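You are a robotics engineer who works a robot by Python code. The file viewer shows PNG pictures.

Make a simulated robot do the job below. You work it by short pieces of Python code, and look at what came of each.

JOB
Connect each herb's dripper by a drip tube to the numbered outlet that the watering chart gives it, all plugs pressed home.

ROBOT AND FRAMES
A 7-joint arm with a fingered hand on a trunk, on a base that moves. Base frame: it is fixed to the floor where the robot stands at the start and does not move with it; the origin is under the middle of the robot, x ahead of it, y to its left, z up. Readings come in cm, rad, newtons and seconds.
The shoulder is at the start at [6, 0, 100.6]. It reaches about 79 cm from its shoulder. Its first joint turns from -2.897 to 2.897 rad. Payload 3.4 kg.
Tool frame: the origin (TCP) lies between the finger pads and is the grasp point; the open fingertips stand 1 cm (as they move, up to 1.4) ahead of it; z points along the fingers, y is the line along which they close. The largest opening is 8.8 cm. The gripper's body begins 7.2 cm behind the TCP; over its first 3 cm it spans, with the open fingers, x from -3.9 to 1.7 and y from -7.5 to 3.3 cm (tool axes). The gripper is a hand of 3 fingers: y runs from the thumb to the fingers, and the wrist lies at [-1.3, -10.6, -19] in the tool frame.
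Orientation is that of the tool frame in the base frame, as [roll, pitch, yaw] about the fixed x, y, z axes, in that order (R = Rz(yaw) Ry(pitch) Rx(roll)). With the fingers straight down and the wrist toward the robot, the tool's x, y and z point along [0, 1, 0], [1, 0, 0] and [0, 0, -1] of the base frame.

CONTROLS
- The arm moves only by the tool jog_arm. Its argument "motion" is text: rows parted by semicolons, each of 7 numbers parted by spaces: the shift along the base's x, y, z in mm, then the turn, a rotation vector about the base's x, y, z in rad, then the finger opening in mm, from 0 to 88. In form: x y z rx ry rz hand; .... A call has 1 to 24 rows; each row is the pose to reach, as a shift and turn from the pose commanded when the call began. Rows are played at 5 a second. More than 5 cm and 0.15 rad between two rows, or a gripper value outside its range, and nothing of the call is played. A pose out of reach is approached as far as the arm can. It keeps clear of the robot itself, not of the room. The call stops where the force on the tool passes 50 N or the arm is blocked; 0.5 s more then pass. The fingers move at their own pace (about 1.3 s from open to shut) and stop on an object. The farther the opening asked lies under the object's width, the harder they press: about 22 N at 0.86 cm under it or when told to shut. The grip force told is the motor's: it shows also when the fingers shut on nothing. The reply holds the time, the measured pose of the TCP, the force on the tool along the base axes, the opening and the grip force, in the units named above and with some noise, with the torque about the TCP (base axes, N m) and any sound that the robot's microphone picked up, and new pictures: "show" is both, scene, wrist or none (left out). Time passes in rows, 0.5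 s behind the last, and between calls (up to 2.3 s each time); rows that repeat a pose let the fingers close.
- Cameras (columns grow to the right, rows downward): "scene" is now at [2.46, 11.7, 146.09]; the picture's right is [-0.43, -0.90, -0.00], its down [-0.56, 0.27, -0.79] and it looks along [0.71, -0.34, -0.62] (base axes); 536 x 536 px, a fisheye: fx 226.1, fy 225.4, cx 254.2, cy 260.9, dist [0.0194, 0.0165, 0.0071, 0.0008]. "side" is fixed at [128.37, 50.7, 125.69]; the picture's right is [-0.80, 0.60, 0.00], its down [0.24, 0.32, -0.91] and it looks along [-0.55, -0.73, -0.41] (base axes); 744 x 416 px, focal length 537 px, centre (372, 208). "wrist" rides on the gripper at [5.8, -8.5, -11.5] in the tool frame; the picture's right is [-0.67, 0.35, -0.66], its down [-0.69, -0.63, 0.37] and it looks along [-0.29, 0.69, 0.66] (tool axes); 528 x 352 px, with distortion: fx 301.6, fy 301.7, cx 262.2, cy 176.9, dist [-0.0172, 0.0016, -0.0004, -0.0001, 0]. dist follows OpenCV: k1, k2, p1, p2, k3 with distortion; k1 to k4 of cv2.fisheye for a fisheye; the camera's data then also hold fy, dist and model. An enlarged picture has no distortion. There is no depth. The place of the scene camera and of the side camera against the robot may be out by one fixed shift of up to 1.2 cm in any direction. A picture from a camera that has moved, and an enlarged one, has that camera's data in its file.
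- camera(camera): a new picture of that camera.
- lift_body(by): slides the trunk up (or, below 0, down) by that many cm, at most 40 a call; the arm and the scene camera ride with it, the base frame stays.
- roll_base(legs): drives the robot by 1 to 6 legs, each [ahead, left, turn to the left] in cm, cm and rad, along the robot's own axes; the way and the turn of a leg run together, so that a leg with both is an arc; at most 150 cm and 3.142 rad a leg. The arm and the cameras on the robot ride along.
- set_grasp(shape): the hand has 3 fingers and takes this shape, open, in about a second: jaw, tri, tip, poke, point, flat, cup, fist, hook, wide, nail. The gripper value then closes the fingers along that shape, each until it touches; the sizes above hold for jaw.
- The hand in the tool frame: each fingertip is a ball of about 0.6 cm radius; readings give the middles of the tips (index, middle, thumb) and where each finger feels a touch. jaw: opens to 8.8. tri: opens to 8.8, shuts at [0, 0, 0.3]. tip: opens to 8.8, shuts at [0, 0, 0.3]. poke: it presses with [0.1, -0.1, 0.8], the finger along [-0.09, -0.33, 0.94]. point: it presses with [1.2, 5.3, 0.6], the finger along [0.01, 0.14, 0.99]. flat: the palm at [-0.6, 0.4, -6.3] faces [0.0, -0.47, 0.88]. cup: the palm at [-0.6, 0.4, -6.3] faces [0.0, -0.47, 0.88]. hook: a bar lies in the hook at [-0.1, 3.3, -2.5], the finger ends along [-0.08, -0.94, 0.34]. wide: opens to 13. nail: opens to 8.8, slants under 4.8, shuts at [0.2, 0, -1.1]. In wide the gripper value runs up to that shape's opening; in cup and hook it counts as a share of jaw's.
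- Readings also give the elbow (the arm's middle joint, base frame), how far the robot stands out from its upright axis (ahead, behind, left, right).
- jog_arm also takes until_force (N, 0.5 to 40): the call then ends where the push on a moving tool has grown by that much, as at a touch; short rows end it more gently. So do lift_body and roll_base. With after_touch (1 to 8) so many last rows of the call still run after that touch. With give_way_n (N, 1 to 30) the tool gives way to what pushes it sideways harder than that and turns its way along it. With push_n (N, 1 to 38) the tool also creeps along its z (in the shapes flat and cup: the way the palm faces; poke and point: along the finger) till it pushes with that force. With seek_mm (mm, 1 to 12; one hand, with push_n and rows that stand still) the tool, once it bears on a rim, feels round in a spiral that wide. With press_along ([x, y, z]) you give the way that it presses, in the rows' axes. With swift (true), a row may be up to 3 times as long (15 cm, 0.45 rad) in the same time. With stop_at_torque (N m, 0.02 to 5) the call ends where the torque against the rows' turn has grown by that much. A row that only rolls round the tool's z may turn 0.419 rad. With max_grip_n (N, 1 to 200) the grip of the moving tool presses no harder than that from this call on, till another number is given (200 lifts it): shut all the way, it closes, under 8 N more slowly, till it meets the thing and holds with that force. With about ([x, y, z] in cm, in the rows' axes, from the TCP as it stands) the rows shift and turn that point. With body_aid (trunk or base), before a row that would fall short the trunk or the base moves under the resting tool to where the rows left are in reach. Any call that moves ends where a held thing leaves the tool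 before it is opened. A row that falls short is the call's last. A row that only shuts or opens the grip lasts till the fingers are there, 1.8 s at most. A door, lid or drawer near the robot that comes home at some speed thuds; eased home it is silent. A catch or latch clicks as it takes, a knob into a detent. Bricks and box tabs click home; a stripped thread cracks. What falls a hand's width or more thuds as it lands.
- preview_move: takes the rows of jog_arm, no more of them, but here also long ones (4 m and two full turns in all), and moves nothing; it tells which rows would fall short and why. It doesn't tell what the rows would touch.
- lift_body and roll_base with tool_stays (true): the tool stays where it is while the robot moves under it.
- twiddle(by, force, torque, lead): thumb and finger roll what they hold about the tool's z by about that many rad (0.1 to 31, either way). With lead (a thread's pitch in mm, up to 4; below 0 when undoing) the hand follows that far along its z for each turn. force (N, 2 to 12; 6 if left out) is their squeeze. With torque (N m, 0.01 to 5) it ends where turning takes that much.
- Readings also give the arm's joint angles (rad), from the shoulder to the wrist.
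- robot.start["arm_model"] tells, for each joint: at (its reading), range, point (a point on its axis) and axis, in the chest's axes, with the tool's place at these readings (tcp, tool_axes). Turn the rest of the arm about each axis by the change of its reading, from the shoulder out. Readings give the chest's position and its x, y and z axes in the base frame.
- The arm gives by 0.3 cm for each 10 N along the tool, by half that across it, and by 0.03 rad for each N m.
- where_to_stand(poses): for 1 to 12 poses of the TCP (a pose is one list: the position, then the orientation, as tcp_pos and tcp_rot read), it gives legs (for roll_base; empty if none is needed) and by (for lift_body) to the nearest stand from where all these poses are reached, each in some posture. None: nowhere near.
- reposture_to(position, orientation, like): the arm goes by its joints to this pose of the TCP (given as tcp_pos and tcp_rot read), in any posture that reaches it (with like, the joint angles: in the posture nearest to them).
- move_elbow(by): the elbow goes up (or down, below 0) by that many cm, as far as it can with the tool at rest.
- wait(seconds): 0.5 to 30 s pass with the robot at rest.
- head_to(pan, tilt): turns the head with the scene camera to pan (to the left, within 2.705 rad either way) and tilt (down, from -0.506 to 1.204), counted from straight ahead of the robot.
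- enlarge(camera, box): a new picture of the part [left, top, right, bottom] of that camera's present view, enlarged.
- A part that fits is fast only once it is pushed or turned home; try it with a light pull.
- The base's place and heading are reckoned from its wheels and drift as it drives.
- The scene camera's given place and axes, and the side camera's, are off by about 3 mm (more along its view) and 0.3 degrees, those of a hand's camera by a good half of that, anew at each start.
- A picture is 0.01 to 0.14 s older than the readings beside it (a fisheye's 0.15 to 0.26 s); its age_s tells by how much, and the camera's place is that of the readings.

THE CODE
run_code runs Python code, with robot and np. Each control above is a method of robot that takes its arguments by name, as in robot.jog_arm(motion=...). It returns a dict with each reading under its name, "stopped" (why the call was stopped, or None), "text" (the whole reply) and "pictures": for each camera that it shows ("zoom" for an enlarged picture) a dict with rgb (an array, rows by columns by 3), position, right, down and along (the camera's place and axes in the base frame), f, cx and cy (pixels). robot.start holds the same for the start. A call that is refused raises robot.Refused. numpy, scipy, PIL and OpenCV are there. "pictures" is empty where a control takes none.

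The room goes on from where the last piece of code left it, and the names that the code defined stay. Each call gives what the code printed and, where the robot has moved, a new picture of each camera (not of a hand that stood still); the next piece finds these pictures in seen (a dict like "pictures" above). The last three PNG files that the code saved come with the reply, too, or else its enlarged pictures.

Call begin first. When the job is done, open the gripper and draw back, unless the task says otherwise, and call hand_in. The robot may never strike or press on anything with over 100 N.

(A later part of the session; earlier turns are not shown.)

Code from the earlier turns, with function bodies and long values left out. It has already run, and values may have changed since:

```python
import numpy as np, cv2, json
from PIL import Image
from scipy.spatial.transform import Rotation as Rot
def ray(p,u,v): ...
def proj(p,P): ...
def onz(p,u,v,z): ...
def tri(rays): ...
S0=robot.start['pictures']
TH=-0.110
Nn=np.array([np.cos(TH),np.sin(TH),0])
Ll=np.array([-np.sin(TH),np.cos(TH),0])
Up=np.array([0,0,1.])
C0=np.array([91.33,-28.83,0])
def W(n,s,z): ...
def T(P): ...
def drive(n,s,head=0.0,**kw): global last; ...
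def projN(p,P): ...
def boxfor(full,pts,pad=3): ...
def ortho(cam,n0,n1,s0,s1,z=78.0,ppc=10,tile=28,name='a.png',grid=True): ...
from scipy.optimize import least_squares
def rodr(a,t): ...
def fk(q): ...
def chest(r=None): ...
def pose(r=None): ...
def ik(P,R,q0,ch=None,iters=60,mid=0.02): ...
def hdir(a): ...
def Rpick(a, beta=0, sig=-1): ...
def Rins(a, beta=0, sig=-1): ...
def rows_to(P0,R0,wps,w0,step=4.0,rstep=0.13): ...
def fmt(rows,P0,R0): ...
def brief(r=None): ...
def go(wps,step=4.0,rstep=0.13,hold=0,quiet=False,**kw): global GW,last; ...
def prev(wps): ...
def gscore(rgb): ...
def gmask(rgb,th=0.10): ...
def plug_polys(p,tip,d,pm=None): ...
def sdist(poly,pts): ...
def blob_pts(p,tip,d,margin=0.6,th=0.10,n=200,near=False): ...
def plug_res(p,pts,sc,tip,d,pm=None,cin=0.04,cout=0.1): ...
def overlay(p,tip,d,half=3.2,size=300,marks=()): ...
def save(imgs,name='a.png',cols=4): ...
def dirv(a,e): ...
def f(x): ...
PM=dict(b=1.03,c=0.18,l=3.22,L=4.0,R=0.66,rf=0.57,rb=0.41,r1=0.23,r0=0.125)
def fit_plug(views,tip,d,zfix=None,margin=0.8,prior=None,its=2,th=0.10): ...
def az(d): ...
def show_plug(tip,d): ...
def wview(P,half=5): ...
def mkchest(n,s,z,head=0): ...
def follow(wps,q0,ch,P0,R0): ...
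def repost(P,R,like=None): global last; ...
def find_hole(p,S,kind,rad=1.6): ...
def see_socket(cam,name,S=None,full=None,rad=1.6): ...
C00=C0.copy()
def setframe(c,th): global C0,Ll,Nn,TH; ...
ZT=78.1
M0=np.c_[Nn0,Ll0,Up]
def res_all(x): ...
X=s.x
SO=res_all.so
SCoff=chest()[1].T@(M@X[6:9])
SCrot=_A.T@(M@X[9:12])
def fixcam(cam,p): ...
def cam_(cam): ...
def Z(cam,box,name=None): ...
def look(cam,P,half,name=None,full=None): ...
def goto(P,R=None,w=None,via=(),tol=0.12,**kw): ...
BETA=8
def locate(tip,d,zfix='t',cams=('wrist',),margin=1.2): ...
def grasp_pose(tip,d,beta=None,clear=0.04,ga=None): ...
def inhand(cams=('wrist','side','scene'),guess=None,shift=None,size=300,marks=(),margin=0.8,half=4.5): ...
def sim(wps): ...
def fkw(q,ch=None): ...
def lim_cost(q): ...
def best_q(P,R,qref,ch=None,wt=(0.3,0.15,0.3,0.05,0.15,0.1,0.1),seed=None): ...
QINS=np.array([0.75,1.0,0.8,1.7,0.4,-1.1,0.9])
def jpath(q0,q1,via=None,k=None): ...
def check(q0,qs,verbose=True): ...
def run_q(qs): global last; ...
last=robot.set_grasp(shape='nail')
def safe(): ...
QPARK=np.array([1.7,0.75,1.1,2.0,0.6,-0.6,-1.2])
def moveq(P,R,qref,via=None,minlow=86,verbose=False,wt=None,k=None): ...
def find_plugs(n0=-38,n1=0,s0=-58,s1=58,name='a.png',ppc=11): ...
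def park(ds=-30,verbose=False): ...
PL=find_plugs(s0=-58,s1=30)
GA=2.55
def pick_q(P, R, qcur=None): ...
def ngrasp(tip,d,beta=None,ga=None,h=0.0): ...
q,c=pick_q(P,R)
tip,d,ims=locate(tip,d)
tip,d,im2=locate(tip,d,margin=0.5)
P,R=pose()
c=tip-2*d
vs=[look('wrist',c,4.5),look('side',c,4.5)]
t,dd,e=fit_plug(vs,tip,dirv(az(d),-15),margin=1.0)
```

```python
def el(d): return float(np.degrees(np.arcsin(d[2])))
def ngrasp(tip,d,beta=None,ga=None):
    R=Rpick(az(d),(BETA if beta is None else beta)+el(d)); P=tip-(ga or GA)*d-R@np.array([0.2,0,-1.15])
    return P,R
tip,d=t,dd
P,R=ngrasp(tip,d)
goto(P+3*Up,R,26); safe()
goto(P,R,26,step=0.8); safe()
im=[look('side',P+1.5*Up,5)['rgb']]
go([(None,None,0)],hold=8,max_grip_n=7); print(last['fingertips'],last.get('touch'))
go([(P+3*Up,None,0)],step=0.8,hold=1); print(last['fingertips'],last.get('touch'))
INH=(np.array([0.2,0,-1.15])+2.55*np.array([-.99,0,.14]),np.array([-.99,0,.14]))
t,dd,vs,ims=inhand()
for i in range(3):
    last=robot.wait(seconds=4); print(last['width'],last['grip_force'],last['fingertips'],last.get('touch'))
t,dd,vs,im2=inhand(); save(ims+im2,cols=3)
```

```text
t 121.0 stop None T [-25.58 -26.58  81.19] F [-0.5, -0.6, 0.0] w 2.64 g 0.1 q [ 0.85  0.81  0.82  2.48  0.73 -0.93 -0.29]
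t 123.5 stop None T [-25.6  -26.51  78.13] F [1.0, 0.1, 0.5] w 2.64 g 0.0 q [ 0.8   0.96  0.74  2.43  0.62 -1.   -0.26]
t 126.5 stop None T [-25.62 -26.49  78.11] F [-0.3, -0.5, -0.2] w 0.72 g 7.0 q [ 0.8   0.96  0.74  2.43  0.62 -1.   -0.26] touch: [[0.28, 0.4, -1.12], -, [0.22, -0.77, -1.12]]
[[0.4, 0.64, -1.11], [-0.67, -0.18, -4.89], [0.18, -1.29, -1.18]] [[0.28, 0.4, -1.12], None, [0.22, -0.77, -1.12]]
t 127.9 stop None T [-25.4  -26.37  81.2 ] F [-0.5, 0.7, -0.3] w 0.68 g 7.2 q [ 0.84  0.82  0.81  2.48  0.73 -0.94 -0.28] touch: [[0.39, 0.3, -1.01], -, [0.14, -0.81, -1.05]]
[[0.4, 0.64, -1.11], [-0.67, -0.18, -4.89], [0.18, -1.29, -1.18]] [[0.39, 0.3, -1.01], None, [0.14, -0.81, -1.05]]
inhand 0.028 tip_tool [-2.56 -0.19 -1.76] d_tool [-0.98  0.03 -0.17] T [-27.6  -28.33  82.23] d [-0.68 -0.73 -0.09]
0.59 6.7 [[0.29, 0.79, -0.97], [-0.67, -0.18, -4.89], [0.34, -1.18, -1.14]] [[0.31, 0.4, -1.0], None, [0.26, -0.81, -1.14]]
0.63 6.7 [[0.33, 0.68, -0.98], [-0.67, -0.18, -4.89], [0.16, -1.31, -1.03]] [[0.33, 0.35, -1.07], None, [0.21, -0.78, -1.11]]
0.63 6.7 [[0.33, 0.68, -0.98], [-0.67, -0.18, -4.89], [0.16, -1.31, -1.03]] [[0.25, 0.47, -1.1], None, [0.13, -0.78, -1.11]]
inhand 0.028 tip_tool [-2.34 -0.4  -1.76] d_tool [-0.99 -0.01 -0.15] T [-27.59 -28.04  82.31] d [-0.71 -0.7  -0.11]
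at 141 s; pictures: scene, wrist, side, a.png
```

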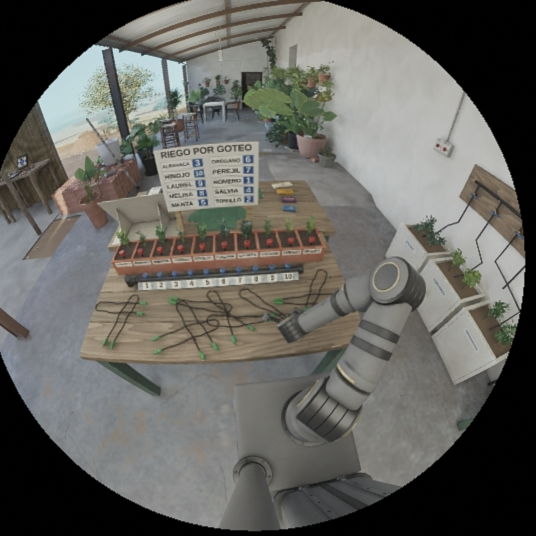

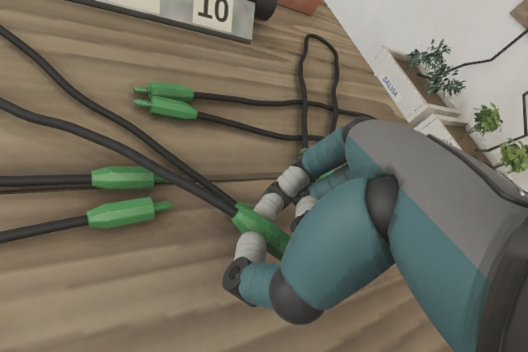

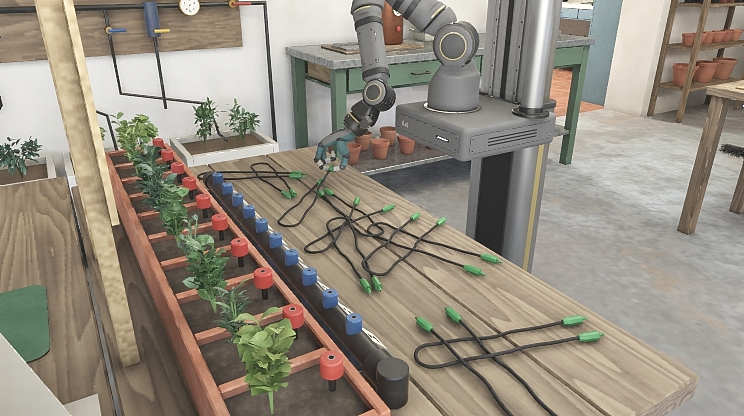

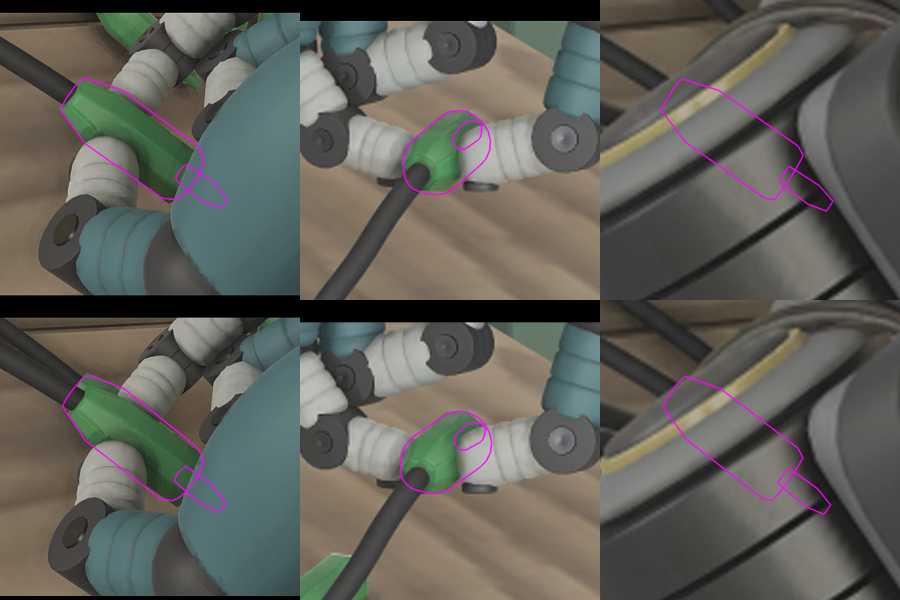

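```python
go([(None,None,0)],hold=4,max_grip_n=15); print(last['fingertips'],last.get('touch'))
def upd(cams=('wrist','side'),size=240,**kw):
    global INH
    t,dd,vs,ims=inhand(cams,size=size,**kw); P,R=pose(); INH=(R.T@(t-P),R.T@dd)
    print('   beta %.1f'%np.degrees(np.arctan2(INH[1][2],-INH[1][0])),'w',last['width'],'g',last['grip_force'])
    return t,dd,ims
INH=(np.array([-2.34,-0.4,-1.76]),np.array([-.99,0,-.15]))
ims=upd()[2]
for Pn,Rn in [(W(-22,-24,87),Rpick(-150,-40)),(W(-18,-22,91),Rpick(-170,-70))]:
    go([(Pn,Rn,0)],step=1.5,rstep=0.07,hold=2); safe()
    ims+=upd()[2]
save(ims,cols=6); b=look('side',pose()[0],22,'b.png')
```

```text
t 141.8 stop None T [-25.4  -26.38  81.22] F [0.2, -0.3, -0.8] w 0.47 g 14.7 q [ 0.84  0.82  0.81  2.48  0.73 -0.94 -0.28] touch: [[0.31, 0.38, -0.9], -, [0.2, -0.79, -1.13]]
[[0.33, 0.68, -0.98], [-0.67, -0.18, -4.89], [0.24, -1.15, -1.21]] [[0.31, 0.38, -0.9], None, [0.2, -0.79, -1.13]]
inhand 0.028 tip_tool [-2.34 -0.23 -1.78] d_tool [-0.99  0.03 -0.16] T [-27.48 -28.16  82.33] d [-0.67 -0.73 -0.11]
   beta -9.0 w 0.47 g 14.7
t 144.7 stop None T [-22.09 -24.27  86.89] F [-0.1, -0.2, -0.2] w 0.49 g 14.5 q [ 0.95  0.88  0.99  2.54  0.56 -1.17  0.19] touch: [[0.32, 0.46, -1.01], -, [0.21, -0.85, -1.21]]
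inhand 0.027 tip_tool [-2.12 -0.61 -1.99] d_tool [-0.96 -0.05 -0.26] T [-24.92 -25.18  87.04] d [-0.81 -0.41 -0.42]
   beta -15.0 w 0.49 g 14.5
t 147.1 stop None T [-18.02 -21.98  91.09] F [0.1, -0.9, -0.1] w 0.49 g 14.8 q [ 0.67  1.2   0.94  2.37  0.42 -1.8   0.63] touch: [[0.32, 0.37, -0.96], -, [0.22, -0.76, -1.21]]
inhand 0.031 tip_tool [-2.12 -0.13 -2.  ] d_tool [-0.94  0.07 -0.33] T [-20.6  -22.31  89.78] d [-0.61 -0.19 -0.77]
   beta -19.2 w 0.49 g 14.8
at 148 s; pictures: scene, wrist, side, a.png, b.png
```

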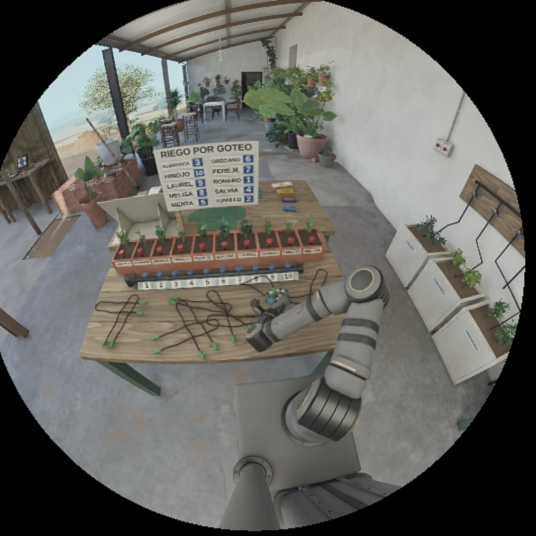

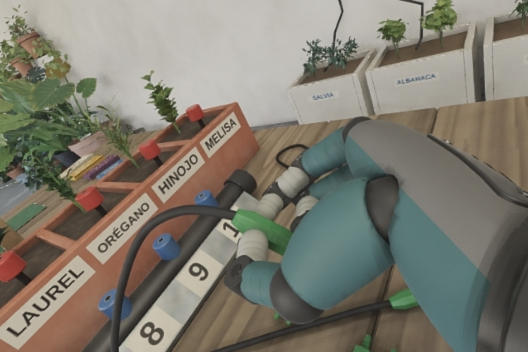

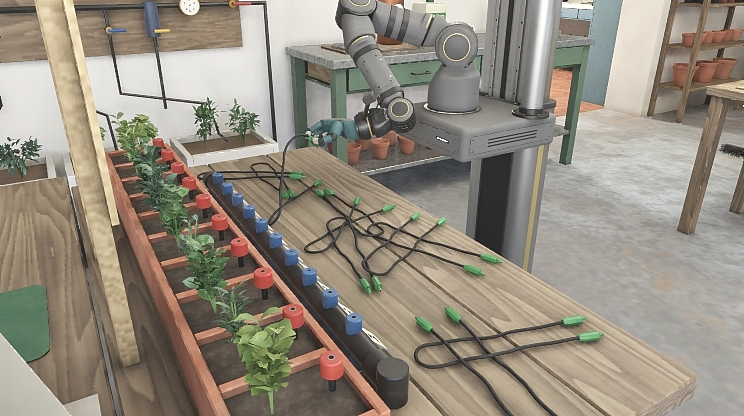

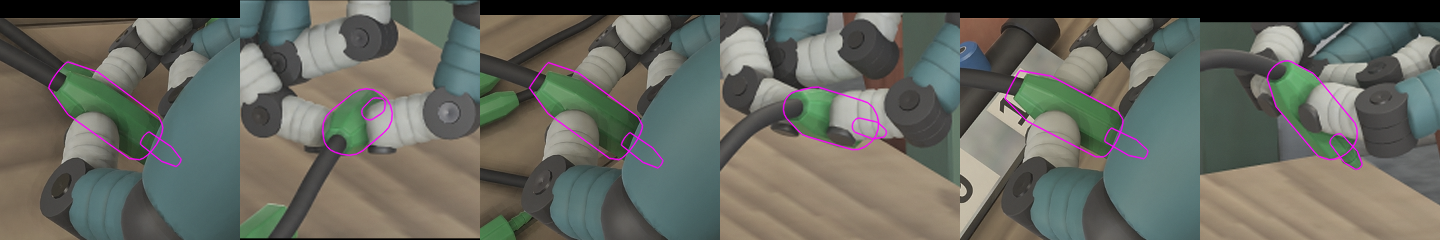

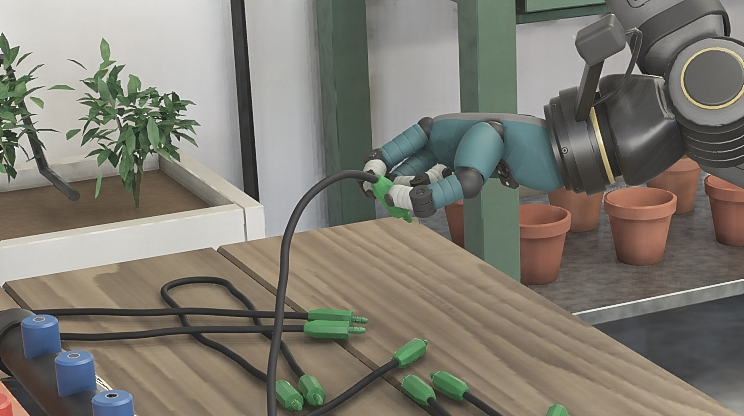

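```python
S=W(*SO['O8'])
ims=[]
for Pn,Rn in [(W(-9,-19,95),Rins(5,15)),(W(1,-17.4,91),Rins(0,15))]:
    go([(Pn,Rn,0)],step=1.5,rstep=0.07,hold=2); safe()
    ims+=upd(('wrist','side','scene'),margin=1.2)[2]
save(ims,cols=6); b=look('side',pose()[0],22,'b.png'); c=look('scene',pose()[0]-8*Nn,22,'c.png')
```

```text
t 150.3 stop None T [ -8.81 -19.03  94.95] F [-0.5, -0.6, 0.5] w 0.49 g 14.9 q [ 0.51  1.23  1.04  1.99  0.51 -1.74  0.52] touch: [[0.3, 0.39, -0.93], -, [0.33, -0.82, -1.03]]
inhand 0.039 tip_tool [-2.17 -0.32 -2.21] d_tool [-0.94 -0.03 -0.34] T [-11.53 -18.95  93.43] d [-0.57 -0.02 -0.82]
   beta -19.7 w 0.49 g 14.9
t 152.5 stop None T [  0.91 -17.12  91.  ] F [-0.3, -0.7, 0.2] w 0.49 g 15.1 q [ 0.22  1.45  0.97  1.36  0.53 -1.56  0.4 ] touch: [[0.27, 0.45, -1.13], -, [0.21, -0.86, -1.13]]
inhand 0.036 tip_tool [-2.17 -0.15 -2.3 ] d_tool [-0.94 -0.02 -0.34] T [ -1.88 -16.97  89.5 ] d [-0.57  0.03 -0.82]
   beta -19.7 w 0.49 g 15.1
at 153 s; pictures: scene, wrist, side, a.png, b.png, c.png
```

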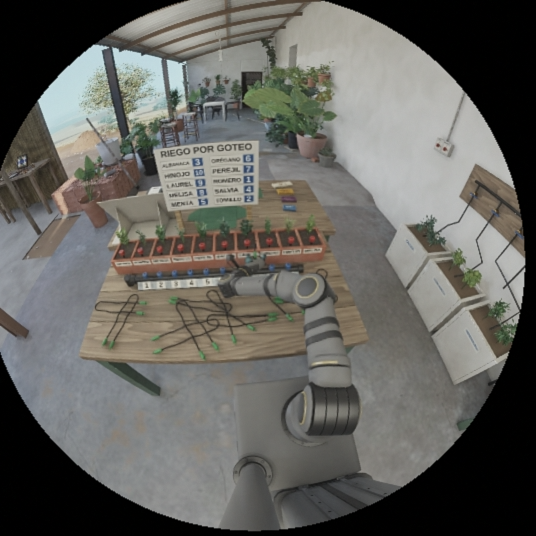

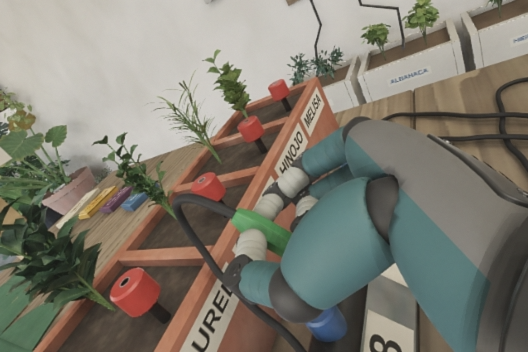

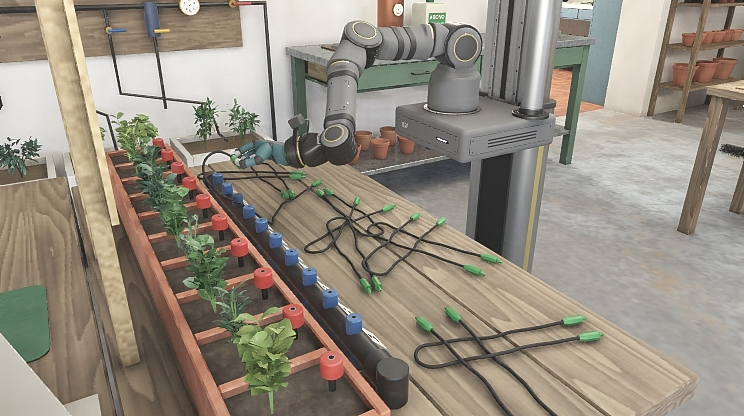

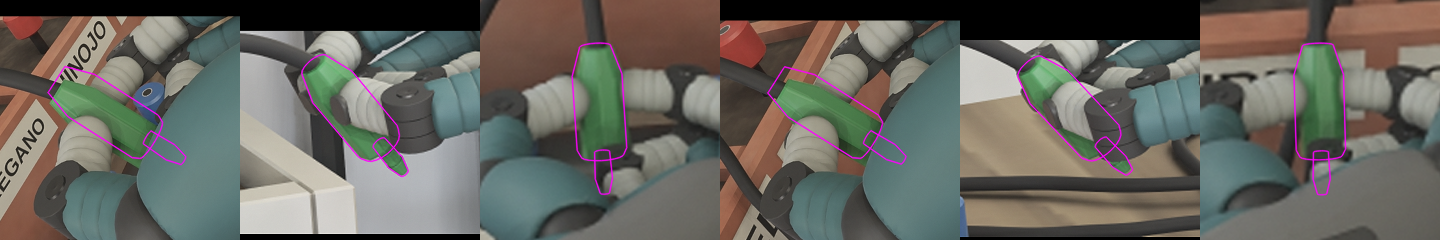

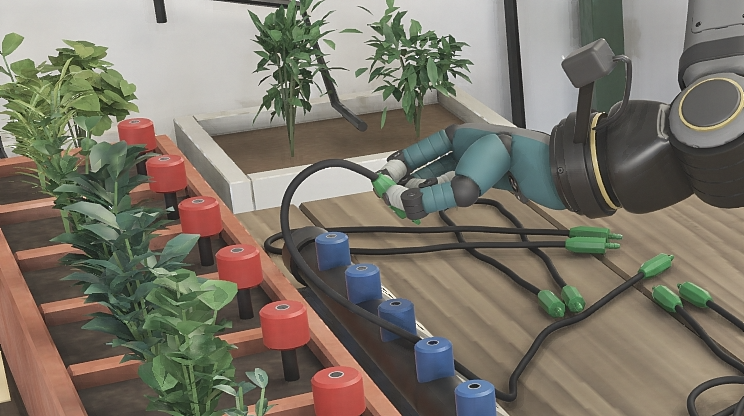

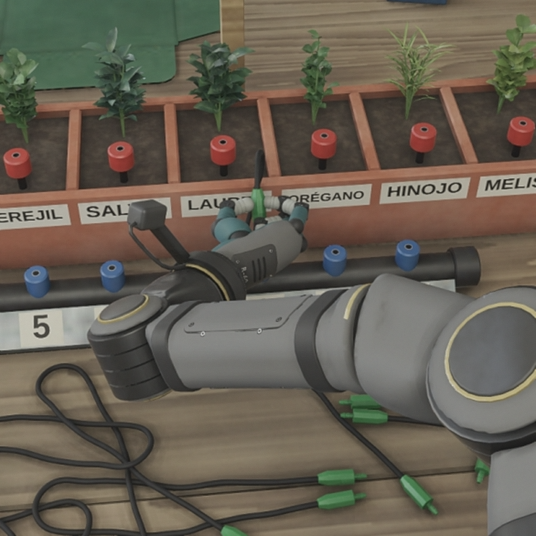

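```python
go([(W(-9,-19,95),Rins(5,15),0),(W(-20,-24,90),Rpick(-170,-50),0),(W(-29,-28,82),Rpick(-150,-12),0)],step=2,rstep=0.1,hold=1); safe()
go([(W(-29.5,-28.3,77.5),None,0)],step=0.5,until_force=3)
go([(None,None,26)],hold=4,quiet=True)
go([(pose()[0]+8*Up,None,26)],hold=1,quiet=True)
goto(W(-15,0,95),Rpick(-150,0),26)
ims=[]
for sh in ('jaw','tri','tip'):
    last=robot.set_grasp(shape=sh); GW=88
    for w in (20,10):
        go([(None,None,w)],hold=6,quiet=True); print(sh,w,last['width'],last['fingertips'])
    ims.append(cv2.resize(look('side',pose()[0]+1.0*Up,7)['rgb'][:,140:-140],(400,358)))
save(ims,cols=3)
```

```text
t 157.6 stop None T [-29.1  -28.22  81.88] F [-0.2, -0.4, 0.0] w 0.5 g 15.3 q [ 1.    0.95  1.02  2.54  0.95 -1.24 -0.31] touch: [[0.34, 0.4, -1.16], -, [0.2, -0.86, -1.14]]
t 159.9 stop None T [-29.44 -28.21  77.73] F [0.2, -0.5, -0.3] w 0.5 g 15.0 q [ 0.9   1.1   0.85  2.48  0.8  -1.29 -0.23] touch: [[0.24, 0.4, -1.14], -, [0.22, -0.83, -1.1]]
t 167.5 stop None T [-15.09  -0.04  95.08] F [-0.5, -0.4, 0.2] w 2.66 g 0.2 q [-0.13  1.18  1.16  1.14  1.58 -1.78 -0.95]
jaw 20 1.87 [[0.53, 1.58, 0.29], [-0.91, 1.63, 0.21], [-0.05, -1.67, 0.3]]
jaw 10 1.19 [[0.54, 1.11, 0.35], [-0.94, 1.12, 0.42], [-0.02, -1.18, 0.16]]
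tri 20 1.91 [[0.7, 1.55, 0.28], [-0.82, 1.62, 0.5], [0.0, -1.62, 0.33]]
tri 10 1.02 [[0.63, 1.07, 0.33], [-0.77, 1.01, 0.34], [0.03, -1.08, 0.31]]
tip 20 2.01 [[-0.04, 1.59, 0.18], [-0.78, -0.26, -3.92], [-0.05, -1.7, 0.35]]
tip 10 0.85 [[-0.05, 1.11, 0.41], [-0.69, -0.27, -3.99], [0.04, -1.17, 0.18]]
at 184 s; pictures: scene, wrist, side, a.png
```

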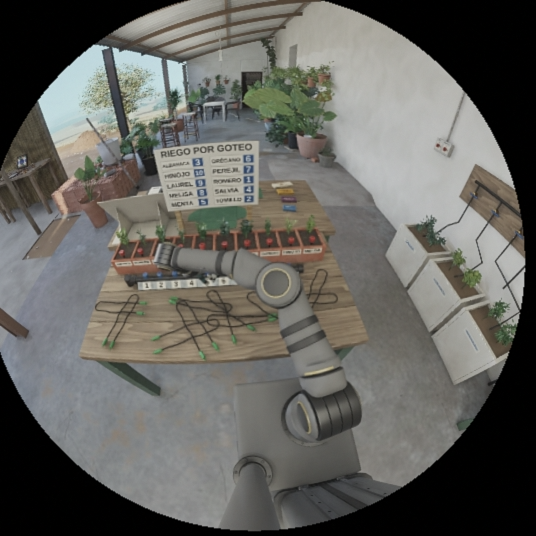

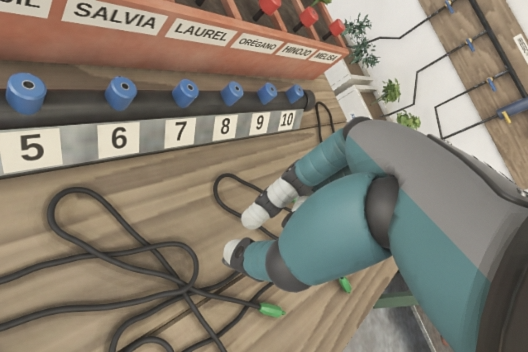

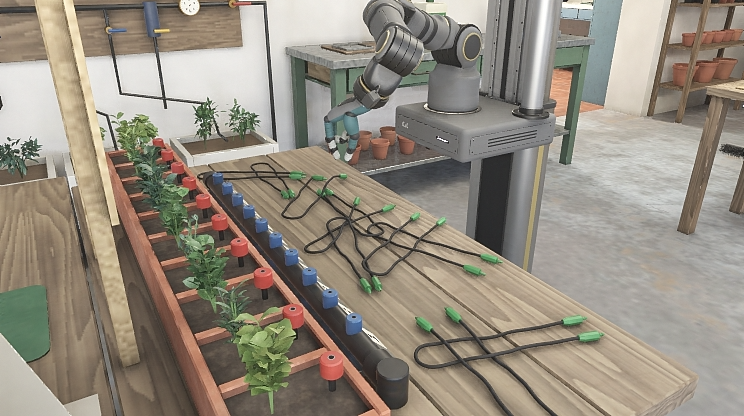

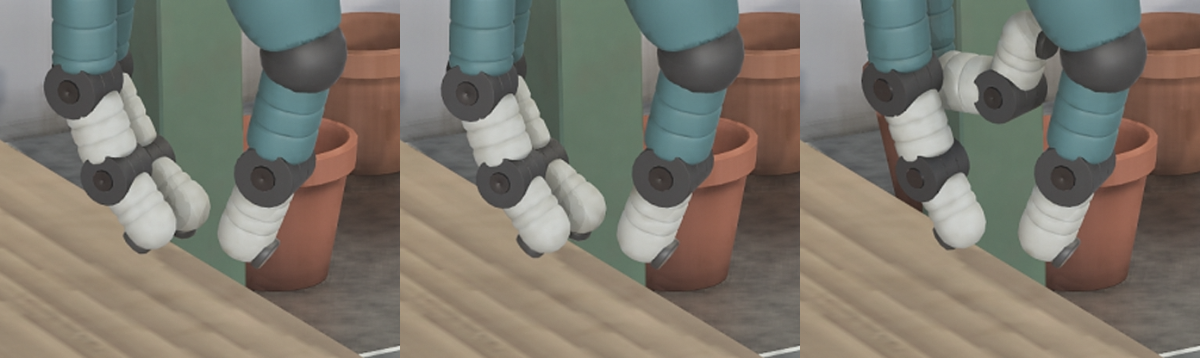

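```python
def fit_plug(views,tip,d,zfix=None,margin=0.8,prior=None,its=2,th=0.10,free=()):
    tip=np.array(tip,float); d=d/np.linalg.norm(d); views=[dict(v) for v in views]
    for it in range(its):
        dat=[(p,)+blob_pts(p,tip,d,margin,th) for p in views]; dat=[x for x in dat if len(x[1])>12]
        if not dat: raise RuntimeError('no plug seen')
        fr=[i for i,x in enumerate(dat) if x[0].get('cam') in free]
        e1=np.cross(Up if abs(d[2])<0.8 else Nn,d); e1/=np.linalg.norm(e1); e2=np.cross(d,e1); c0=tip-2*d
        def un(x):
            dd=d+x[2]*e1+x[4]*e2
            if zfix is not None: dd=dd*[1,1,0]
            dd=dd/np.linalg.norm(dd); c=c0+[x[0],x[1],x[3] if zfix is None else zfix-c0[2]]
            return c+2*dd,dd
        def off(x,i):
            if i not in fr: return 0
            j=5+2*fr.index(i); return x[j]*dat[i][0]['right']+x[j+1]*dat[i][0]['down']
        x=np.zeros(5+2*len(fr))
        for cin,cout in ([(0.3,0.5),(0.08,0.2),(0.03,0.1)] if it==0 else [(0.03,0.1)]):
            def f(x):
                t,dd=un(x); r=[plug_res(p,pts,sc,t+off(x,i),dd,None,cin,cout)*np.sqrt(100/len(pts)) for i,(p,pts,sc) in enumerate(dat)]
                if prior: r.append(prior(t,dd))
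                r.append(x[5:]*0.25*cin/0.03); r.append(x[:5]*1e-3)
                return np.concatenate(r)
            s=least_squares(f,x+1e-3,x_scale=0.1,max_nfev=30); x=s.x
        tip,d=un(x); margin=0.25
        for i in fr: dat[i][0]['position']=dat[i][0]['position']-off(x,i)
    fit_plug.views=views; fit_plug.used=[x[0].get('cam') for x in dat]
    return tip,d,float(np.sqrt(np.mean(s.fun**2)))
TIPS=np.array([[0.65,1.4,0.33],[-0.8,1.4,0.36],[0.0,-1.4,0.3]])
def tgrasp(tip,d,beta=None,ga=None,roll=4):
    R=Rpick(az(d),(BETA if beta is None else beta)+el(d)); R=R@Rot.from_euler('x',-np.radians(roll)).as_matrix()
    P=tip-(ga or GA)*d-R@np.array([0,0,0.2])
    return P,R
def survey(tip,d,w=24,first=True,h=(6,3),margin=1.0,side=True):
    P,R=tgrasp(tip,d*[1,1,0]/np.linalg.norm(d[:2])); c=tip-2*d; vs=[]
    if first:
        q,cst=pick_q(P,R); moveq(P+11*Up,R,q)
    go([(P+h[0]*Up+3.5*R[:,1]-4*R[:,0],R,w)],hold=2,quiet=True); safe(); vs.append(look('wrist',c,4.5))
    go([(P+h[1]*Up-0.5*R[:,1]-1.5*R[:,0],R,w)],hold=2,quiet=True); safe(); vs.append(look('wrist',c,4.5))
    if side and 30<proj(cam_('side'),c)[0]<720 and proj(cam_('side'),c)[1]<405: vs.append(look('side',c,4.5))
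    t,dd,e=fit_plug(vs,tip,d,margin=margin,free=('side',)); print('fit %.3f'%e,end=' '); show_plug(t,dd)
    return t,dd,[overlay(v,t,dd,size=220) for v in fit_plug.views]
last=robot.set_grasp(shape='tri'); GW=88
go([(None,None,24)],hold=3,quiet=True)
tip,d,ims=survey(W(-31.5,-29.7,78.8),hdir(-150),margin=1.8)
save(ims)
```

```text
t 191.3 stop None T [-29.25 -28.44  90.07] F [0.1, -0.7, 0.0] w 2.42 g 0.0 q [ 0.72  0.44  1.03  2.39  1.75 -1.13 -0.82]
fit 0.019 tip [-31.64 -29.52  77.92] az -148.7 el -16.9
at 193 s; pictures: scene, wrist, side, a.png
```

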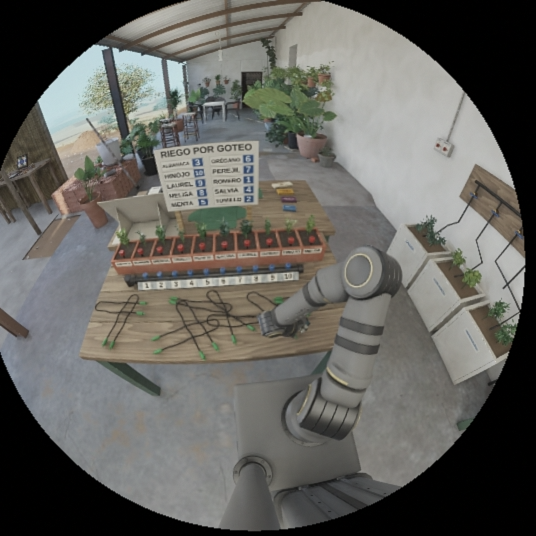

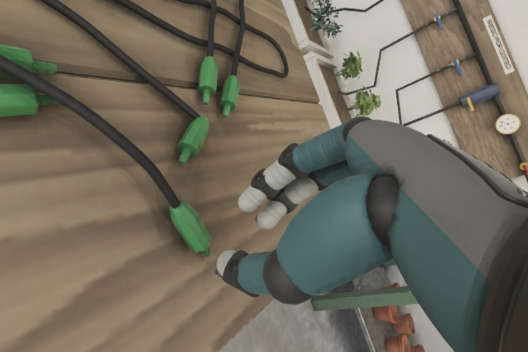

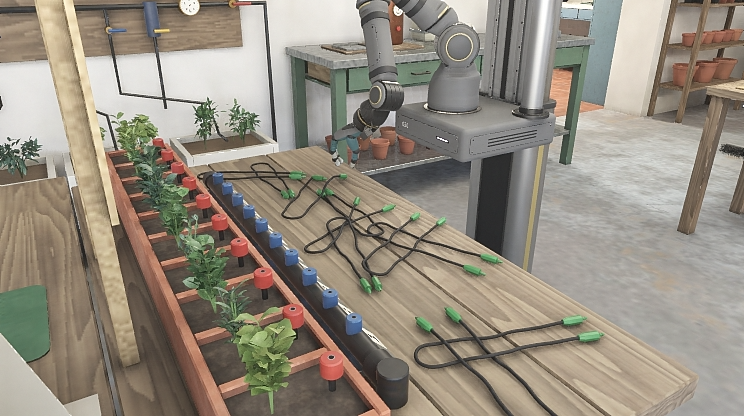

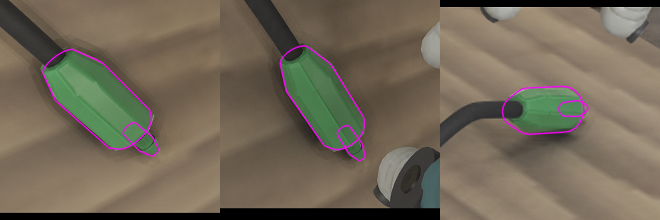

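```python
def find_hole(p,S,kind,rad=1.6):
    c=proj(p,S); sc=p['f']/((S-p['position'])@p['along'])
    f=cv2.GaussianBlur(p['rgb'].astype(np.float32),(0,0),0.6)
    ch=(f[...,2]-f[...,0]) if kind=='O' else (f[...,0]-f[...,1])
    H,Wd=ch.shape; yy,xx=np.mgrid[:H,:Wd]
    near=np.hypot(xx+.5-c[0],yy+.5-c[1])<(rad+1.0)*sc
    if not near.any(): return None
    ref=np.percentile(ch[near],93)
    if ref<25: return None
    col=ch>0.5*ref
    k,lab,st,ce=cv2.connectedComponentsWithStats((~col&near).astype(np.uint8),connectivity=4); best=None
    o,dr=ray(p,*c); A=np.pi*(0.36*sc)**2*abs(dr[2]); an=np.linspace(0,2*np.pi,16,endpoint=False)
    for i in range(1,k):
        if not(0.5*A<st[i,4]<1.8*A): continue
        q=ce[i]+0.5; Sx=onz(p,*q,S[2])
        u,w,_=projN(p,Sx+0.65*np.c_[np.cos(an),np.sin(an),0*an]); u=np.clip(u.astype(int),0,Wd-1); w=np.clip(w.astype(int),0,H-1)
        fr=col[w,u].mean(); dist=np.hypot(*(q-c))/sc
        if fr>0.85 and dist<rad and (best is None or dist<best[0]): best=(dist,q)
    return None if best is None else best[1]
def see_socket(cam,name,S=None,full=None,rad=1.6):
    S=W(*SO[name]) if S is None else S
    full=full or cam_(cam)
    c=proj(full,S); H,Wd=full['rgb'].shape[:2]
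    if (S-full['position'])@full['along']<3 or not(25<c[0]<Wd-25 and 25<c[1]<H-25): return None
    p=look(cam,S,(4 if cam=='wrist' else 7),full=full); q=find_hole(p,S,name[0],rad)
    return None if q is None else (p,q)
cal=[]
go([(pose()[0]+10*Up,None,24)],quiet=True)
poses=[(W(-12,-24,93),Rpick(-150,0)),(W(-4,-25,92),Rpick(-170,-10)),(W(-2,-22,92),Rpick(-190,-35)),(W(-1,-27,91),Rins(0,35)),(W(-2,-20,90),Rins(25,25)),(W(7,-27,97),Rins(10,35)),(W(6,-37,96),Rins(-15,25)),(W(0,-36,93),Rins(20,50)),(W(-1,-28,93),Rpick(-130,-20)),(W(0,-27,92),Rpick(-95,0)),(W(6,-38,99),Rpick(-100,0))]
for Pn,Rn in poses:
    go([(Pn,Rn,24)],hold=3,quiet=True)
    if last['stopped']: brief(); break
    full=cam_('wrist'); n=0
    for k in SO:
        if np.linalg.norm(W(*SO[k])-full['position'])>32: continue
        o=see_socket('wrist',k,full=full,rad=1.2)
        if o: cal.append((k,o[0]['position'],np.c_[o[0]['right'],o[0]['down'],o[0]['along']],ray(o[0],*o[1])[1],len(cal)-n)); n+=1
    print(n,np.array(last['joint angles']))
def cres(x):
    r=[]
    for k,o,A,dv,_ in cal:
        S=W(*SO[k]); S=S+x[6:9]+x[9]*np.cross(Up,S-W(0,-26,0))
        oo=o+A@x[:3]; dd=A@Rot.from_rotvec(x[3:6]).apply(A.T@dv); r+=list(np.cross(S-oo,dd))
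    return np.r_[np.array(r)/0.06,x[:3]/0.25,x[3:6]/0.004,x[6:9]/0.3,x[9]/0.005]
s=least_squares(cres,np.zeros(10)); print(np.round(s.x,4).tolist(),'rms before',np.std(cres(np.zeros(10))[:-10])*.06,'after',np.std(s.fun[:-10])*.06)
XW=s.x
Image.fromarray(cam_('wrist')['rgb'][::4,::4]).save('a.png')
```

```text
2 [ 0.47  0.81  0.92  1.68  1.73 -1.25 -1.1 ]
4 [ 0.27  1.06  0.81  1.18  1.72 -1.35 -0.94]
2 [ 0.1   1.1   0.7   1.19  1.57 -1.38 -0.24]
2 [ 0.22  0.97  0.55  1.59  1.12 -1.09  0.3 ]
4 [ 0.28  0.97  0.52  1.82  0.48 -1.    0.7 ]
1 [ 0.2   0.99  0.49  1.26  1.23 -0.81 -0.05]
1 [ 0.17  1.15  0.4   1.07  1.25 -1.09  0.2 ]
2 [ 0.46  0.8   0.44  1.59  1.25 -0.52 -0.29]
3 [ 0.48  0.83  0.62  1.49  1.8  -0.49 -1.41]
3 [ 0.56  1.03  0.85  1.27  1.92 -0.62 -2.42]
2 [ 0.41  1.3   1.02  0.4   2.1  -0.98 -3.  ]
[-0.0811, 0.016, 0.112, 0.002, 0.002, -0.0048, 0.0709, 0.024, -0.1546, 0.0067] rms before 0.07868031072452496 after 0.051144111533258874
at 213 s; pictures: scene, wrist, side, a.png
```

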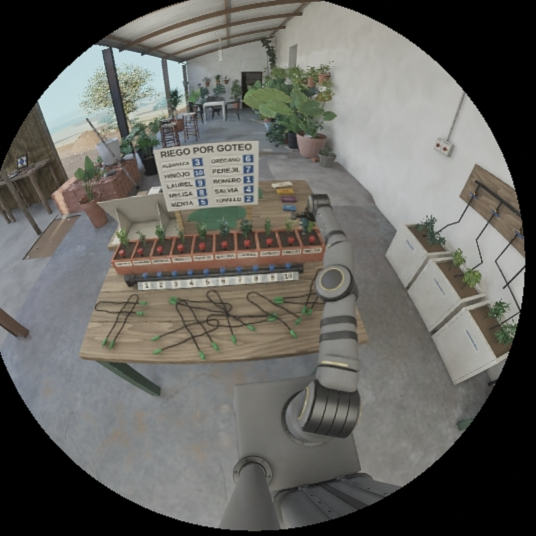

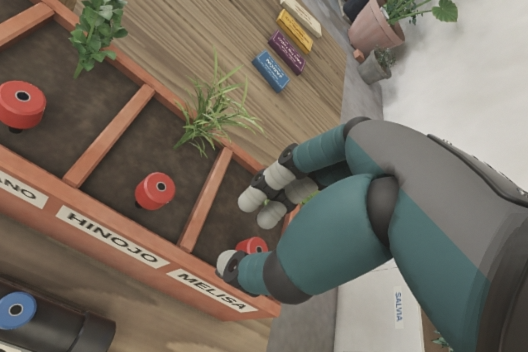

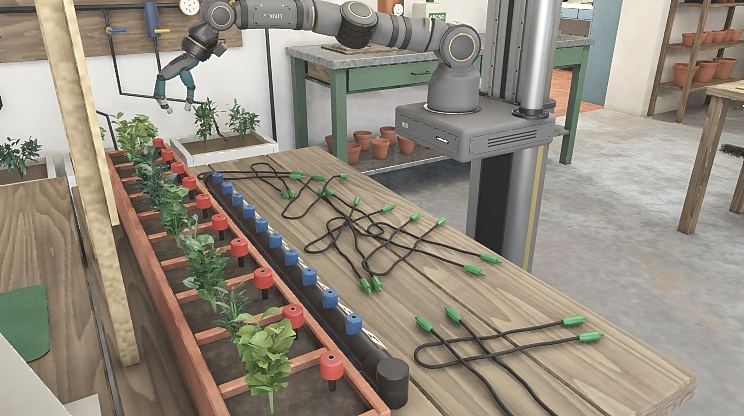

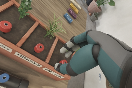

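```python
def fixcam(cam,p):
    p=dict(p); A=np.c_[p['right'],p['down'],p['along']]
    if cam=='scene':
        p['position']=p['position']+chest()[1]@SCoff; A=A@Rot.from_rotvec(SCrot).as_matrix()
    elif cam=='side':
        M=np.c_[Nn,Ll,Up]; s0=S0['side']; A=np.c_[s0['right'],s0['down'],s0['along']]
        p['position']=C0+M@(M0.T@(s0['position']-C00)+X[:3]); A=M@Rot.from_rotvec(X[3:6]).as_matrix()@M0.T@A
    else:
        p['position']=p['position']+A@XW[:3]; A=A@Rot.from_rotvec(XW[3:6]).as_matrix()
    p['right'],p['down'],p['along']=A.T; p['cam']=cam
    return p
# shift the table frame (half of the weakly known turn) and keep the scene camera consistent with it
sc0=cam_('scene'); posT=T(sc0['position']); AT=np.c_[Nn,Ll,Up].T@np.c_[sc0['right'],sc0['down'],sc0['along']]
dth=0.003; piv=W(0,-26,0); setframe(piv+XW[6:9]+Rot.from_euler('z',dth).apply(C0-piv),TH+dth)
dz=-0.12; X[2]+=dz; posT[2]+=dz
for k in SO: SO[k][2]+=dz
raw=robot.camera(camera='scene')['pictures']['scene']; Araw=np.c_[raw['right'],raw['down'],raw['along']]
SCoff=chest()[1].T@(W(*posT)-raw['position']); SCrot=Rot.from_matrix(Araw.T@np.c_[Nn,Ll,Up]@AT).as_rotvec(); print(SCoff,SCrot*1000)
def lowest(t,d):
    c=np.sqrt(1-d[2]**2); return min(t[2]-a*d[2]-r*c for a,r in ((0,0.12),(PM['b'],PM['rf']),(1.2,0.65),(PM['l'],0.65),(4.0,0.4)))
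def survey(tip,d,w=24,first=True,h=(6,3),margin=1.0,side=True,rest=True):
    P,R=tgrasp(tip,d*[1,1,0]/np.linalg.norm(d[:2])); c=tip-2*d; vs=[]
    if first:
        q,cst=pick_q(P,R); moveq(P+11*Up,R,q)
    go([(P+h[0]*Up+4*R[:,1]-5*R[:,0],R,w)],hold=2,quiet=True); safe(); vs.append(look('wrist',c,4.5))
    go([(P+h[1]*Up-0.5*R[:,1]-1.5*R[:,0],R,w)],hold=2,quiet=True); safe(); vs.append(look('wrist',c,4.5))
    u=proj(cam_('side'),c)
    if side and 30<u[0]<720 and u[1]<400: vs.append(look('side',c,4.5))
    t,dd,e=fit_plug(vs,tip,d,margin=margin,free=('side',)); lo=lowest(t,dd)-ZT
    if rest and lo<0.5:
        t,dd,e=fit_plug(vs,t,dd,margin=0.4,free=('side',),its=1,prior=lambda t,dd:np.array([(lowest(t,dd)-ZT)*3]))
    print('fit %.3f low %.2f'%(e,lo),end=' '); show_plug(t,dd)
    return t,dd,[overlay(v,t,dd,size=220) for v in fit_plug.views]
go([(W(-8,-33,99),Rpick(-120,0),24)],quiet=True)
tip,d,ims=survey(tip+0.4*Up,d)
def grab(tip,d,g=8,w=24,beta=None,ga=None,lift=3.5):
    global INH
    P,R=tgrasp(tip,d,beta,ga)
    goto(P+1.5*Up,R,w); safe()
    go([(P-0.0*Up,R,w)],step=0.3,until_force=3.5,quiet=True); print('down',T(pose()[0])-T(P),last['wrist_force'],last.get('touch'))
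    go([(None,None,0)],hold=8,max_grip_n=g); print(last['fingertips'])
    P,R=pose(); INH=(R.T@(tip-P),R.T@d); print('expected',INH)
    if lift: go([(P+lift*Up,None,0)],step=0.8,hold=1); safe()
grab(tip,d)
im=upd()[2]
for i in range(3):
    last=robot.wait(seconds=4); print(last['width'],last['grip_force'],last['fingertips'],last.get('touch'))
save(ims+im+upd()[2],cols=7)
```

```text
[-0.01 -0.67  0.61] [-1.11 -3.38 -2.1 ]
t 217.2 stop None T [-29.71 -28.21  89.76] F [0.2, -0.1, 0.4] w 2.43 g 0.0 q [ 0.7   0.43  1.01  2.41  1.74 -1.1  -0.81]
fit 0.027 low -0.37 tip [-31.76 -29.27  78.36] az -149.5 el -14.3
t 220.4 stop None T [-29.68 -28.06  80.6 ] F [-0.2, 1.0, -0.3] w 2.43 g 0.0 q [ 0.59  0.79  0.74  2.48  1.11 -1.14 -0.19]
down [ 0.05 -0.18 -0.04] [-1.2, 1.0, -0.7] None
t 224.8 stop None T [-29.62 -28.2   79.14] F [-0.2, -1.0, 0.4] w 0.61 g 7.7 q [ 0.57  0.85  0.69  2.46  1.04 -1.15 -0.15] touch: [[0.72, 0.31, 0.24], [-0.84, 0.53, 0.08], [0.0, -0.65, 0.08]]
[[0.74, 0.53, 0.28], [-0.84, 0.95, 0.33], [-0.01, -1.13, 0.14]]
expected (array([-2.47, -0.2 ,  0.49]), array([-0.99, -0.01,  0.13]))
t 226.3 stop None T [-29.47 -28.29  82.66] F [-0.1, -0.2, 0.2] w 0.61 g 7.9 q [ 0.65  0.69  0.8   2.52  1.17 -1.09 -0.24] touch: [[0.7, 0.26, 0.27], [-0.87, 0.45, 0.08], [-0.05, -0.65, 0.13]]
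inhand 0.022 tip_tool [-2.58 -0.56  0.01] d_tool [-0.98 -0.21  0.01] T [-31.95 -29.12  82.32] d [-0.94 -0.32 -0.14]
   beta 0.8 w 0.61 g 7.9
0.38 8.3 [[0.63, 0.56, 0.29], [-0.76, 0.8, 0.32], [0.08, -0.97, 0.19]] [[0.74, 0.18, -0.01], [-0.85, 0.37, 0.11], [0.01, -0.77, -0.03]]
0.0 7.9 [[0.76, 0.24, 0.34], [-0.76, 0.3, 0.21], [-0.01, -0.46, 0.13]] [[0.71, 0.58, -1.18], None, [0.25, -0.64, -1.37]]
0.0 7.9 [[0.76, 0.24, 0.34], [-0.76, 0.3, 0.21], [-0.01, -0.46, 0.13]] [[0.62, 0.35, -1.28], None, [0.19, -0.68, -1.38]]
inhand 0.032 tip_tool [ 2.76 -3.18 -1.  ] d_tool [ 0.43 -0.49  0.76] T [-28.84 -24.17  83.76] d [ 0.22  0.64 -0.74]
   beta 119.5 w 0.0 g 7.9
at 238 s; pictures: scene, wrist, side, a.png
```

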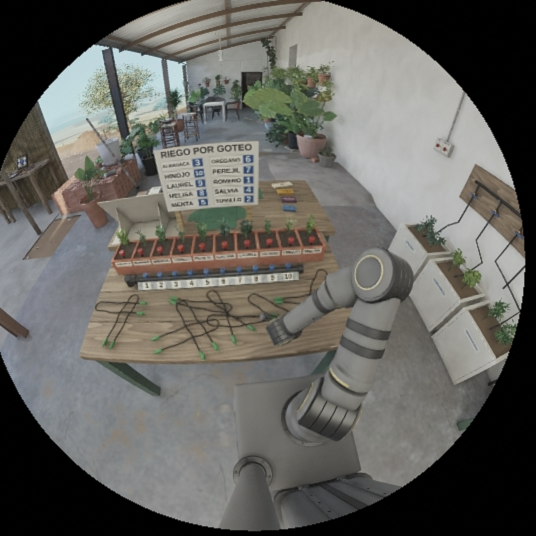

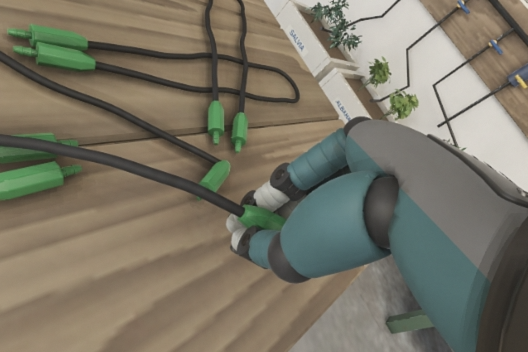

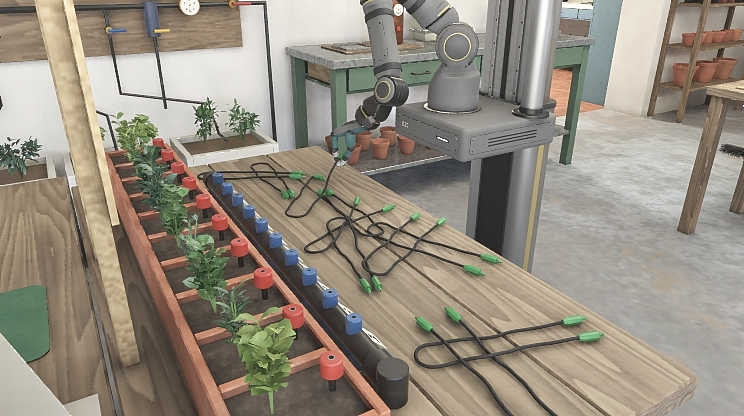

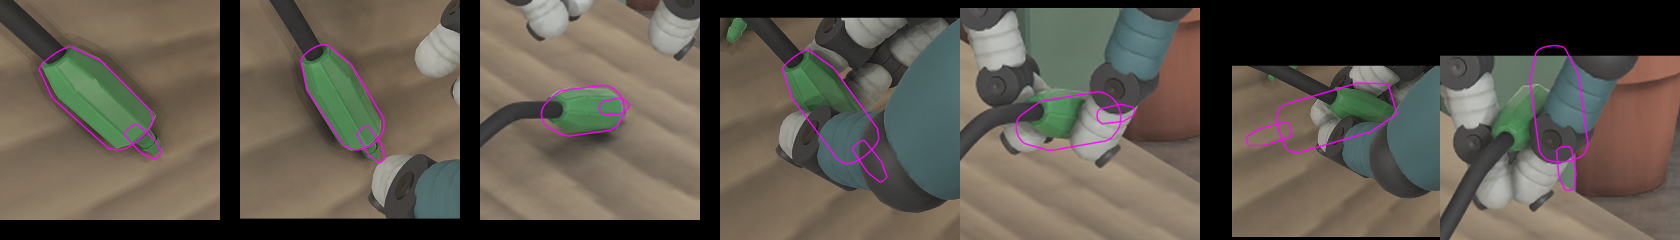

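```python
P,R=pose()
go([(np.r_[P[:2],79.3],None,0)],step=0.8,until_force=3,quiet=True)
go([(None,None,30)],hold=5,quiet=True)
go([(pose()[0]+9*Up,None,30)],hold=1,step=2,quiet=True)
last=robot.set_grasp(shape='nail'); GW=88
go([(None,None,26)],hold=5,quiet=True)
BETA=0; GA=2.45
def tgrasp(tip,d,beta=None,ga=None):
    R=Rpick(az(d),(BETA if beta is None else beta)+el(d)); P=tip-(ga or GA)*d-R@np.array([0.22,-0.15,-1.1])
    return P,R
def wrist_find(near,z=None):
    p=cam_('wrist'); m=gmask(p['rgb']).astype(np.uint8); k,lab,st,ce=cv2.connectedComponentsWithStats(m); out=[]
    for i in range(1,k):
        if st[i,4]<60: continue
        yy,xx=np.nonzero(lab==i); q=np.array([onz(p,x+.5,y+.5,z or ZT+0.8) for x,y in list(zip(xx,yy))[::max(1,len(xx)//150)]]); c=q.mean(0)
        if np.linalg.norm((c-near)[:2])>12: continue
        u=np.linalg.svd(q-c,full_matrices=False)[2][0]
        if np.mean(((q-c)@u)**3)<0: u=-u
        out.append((np.linalg.norm((c-near)[:2]),c+2.3*u,u)); print('  blob',T(c),'az %.0f'%az(u))
    out.sort(key=lambda x:x[0]); return out[0][1],out[0][2]
tip,d=wrist_find(W(-29.5,-28,78.8))
if d@hdir(-150)<0: tip,d=tip-4.6*d,-d
tip,d,ims=survey(tip,d,w=26,first=False,margin=1.3,h=(5,2.5))
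save(ims)
```

```text
blob [-20.11 -34.29  78.9 ] az -31
  blob [-21.23 -36.23  78.9 ] az 140
  blob [-20.85 -22.24  78.9 ] az -96
  blob [-24.75 -31.33  78.9 ] az -60
  blob [-22.45 -23.38  78.9 ] az 78
  blob [-22.75 -21.35  78.9 ] az -87
  blob [-30.04 -28.51  78.9 ] az -151
fit 0.028 low -0.59 tip [-31.85 -29.79  78.4 ] az -145.0 el -14.1
at 251 s; pictures: scene, wrist, side, a.png
```

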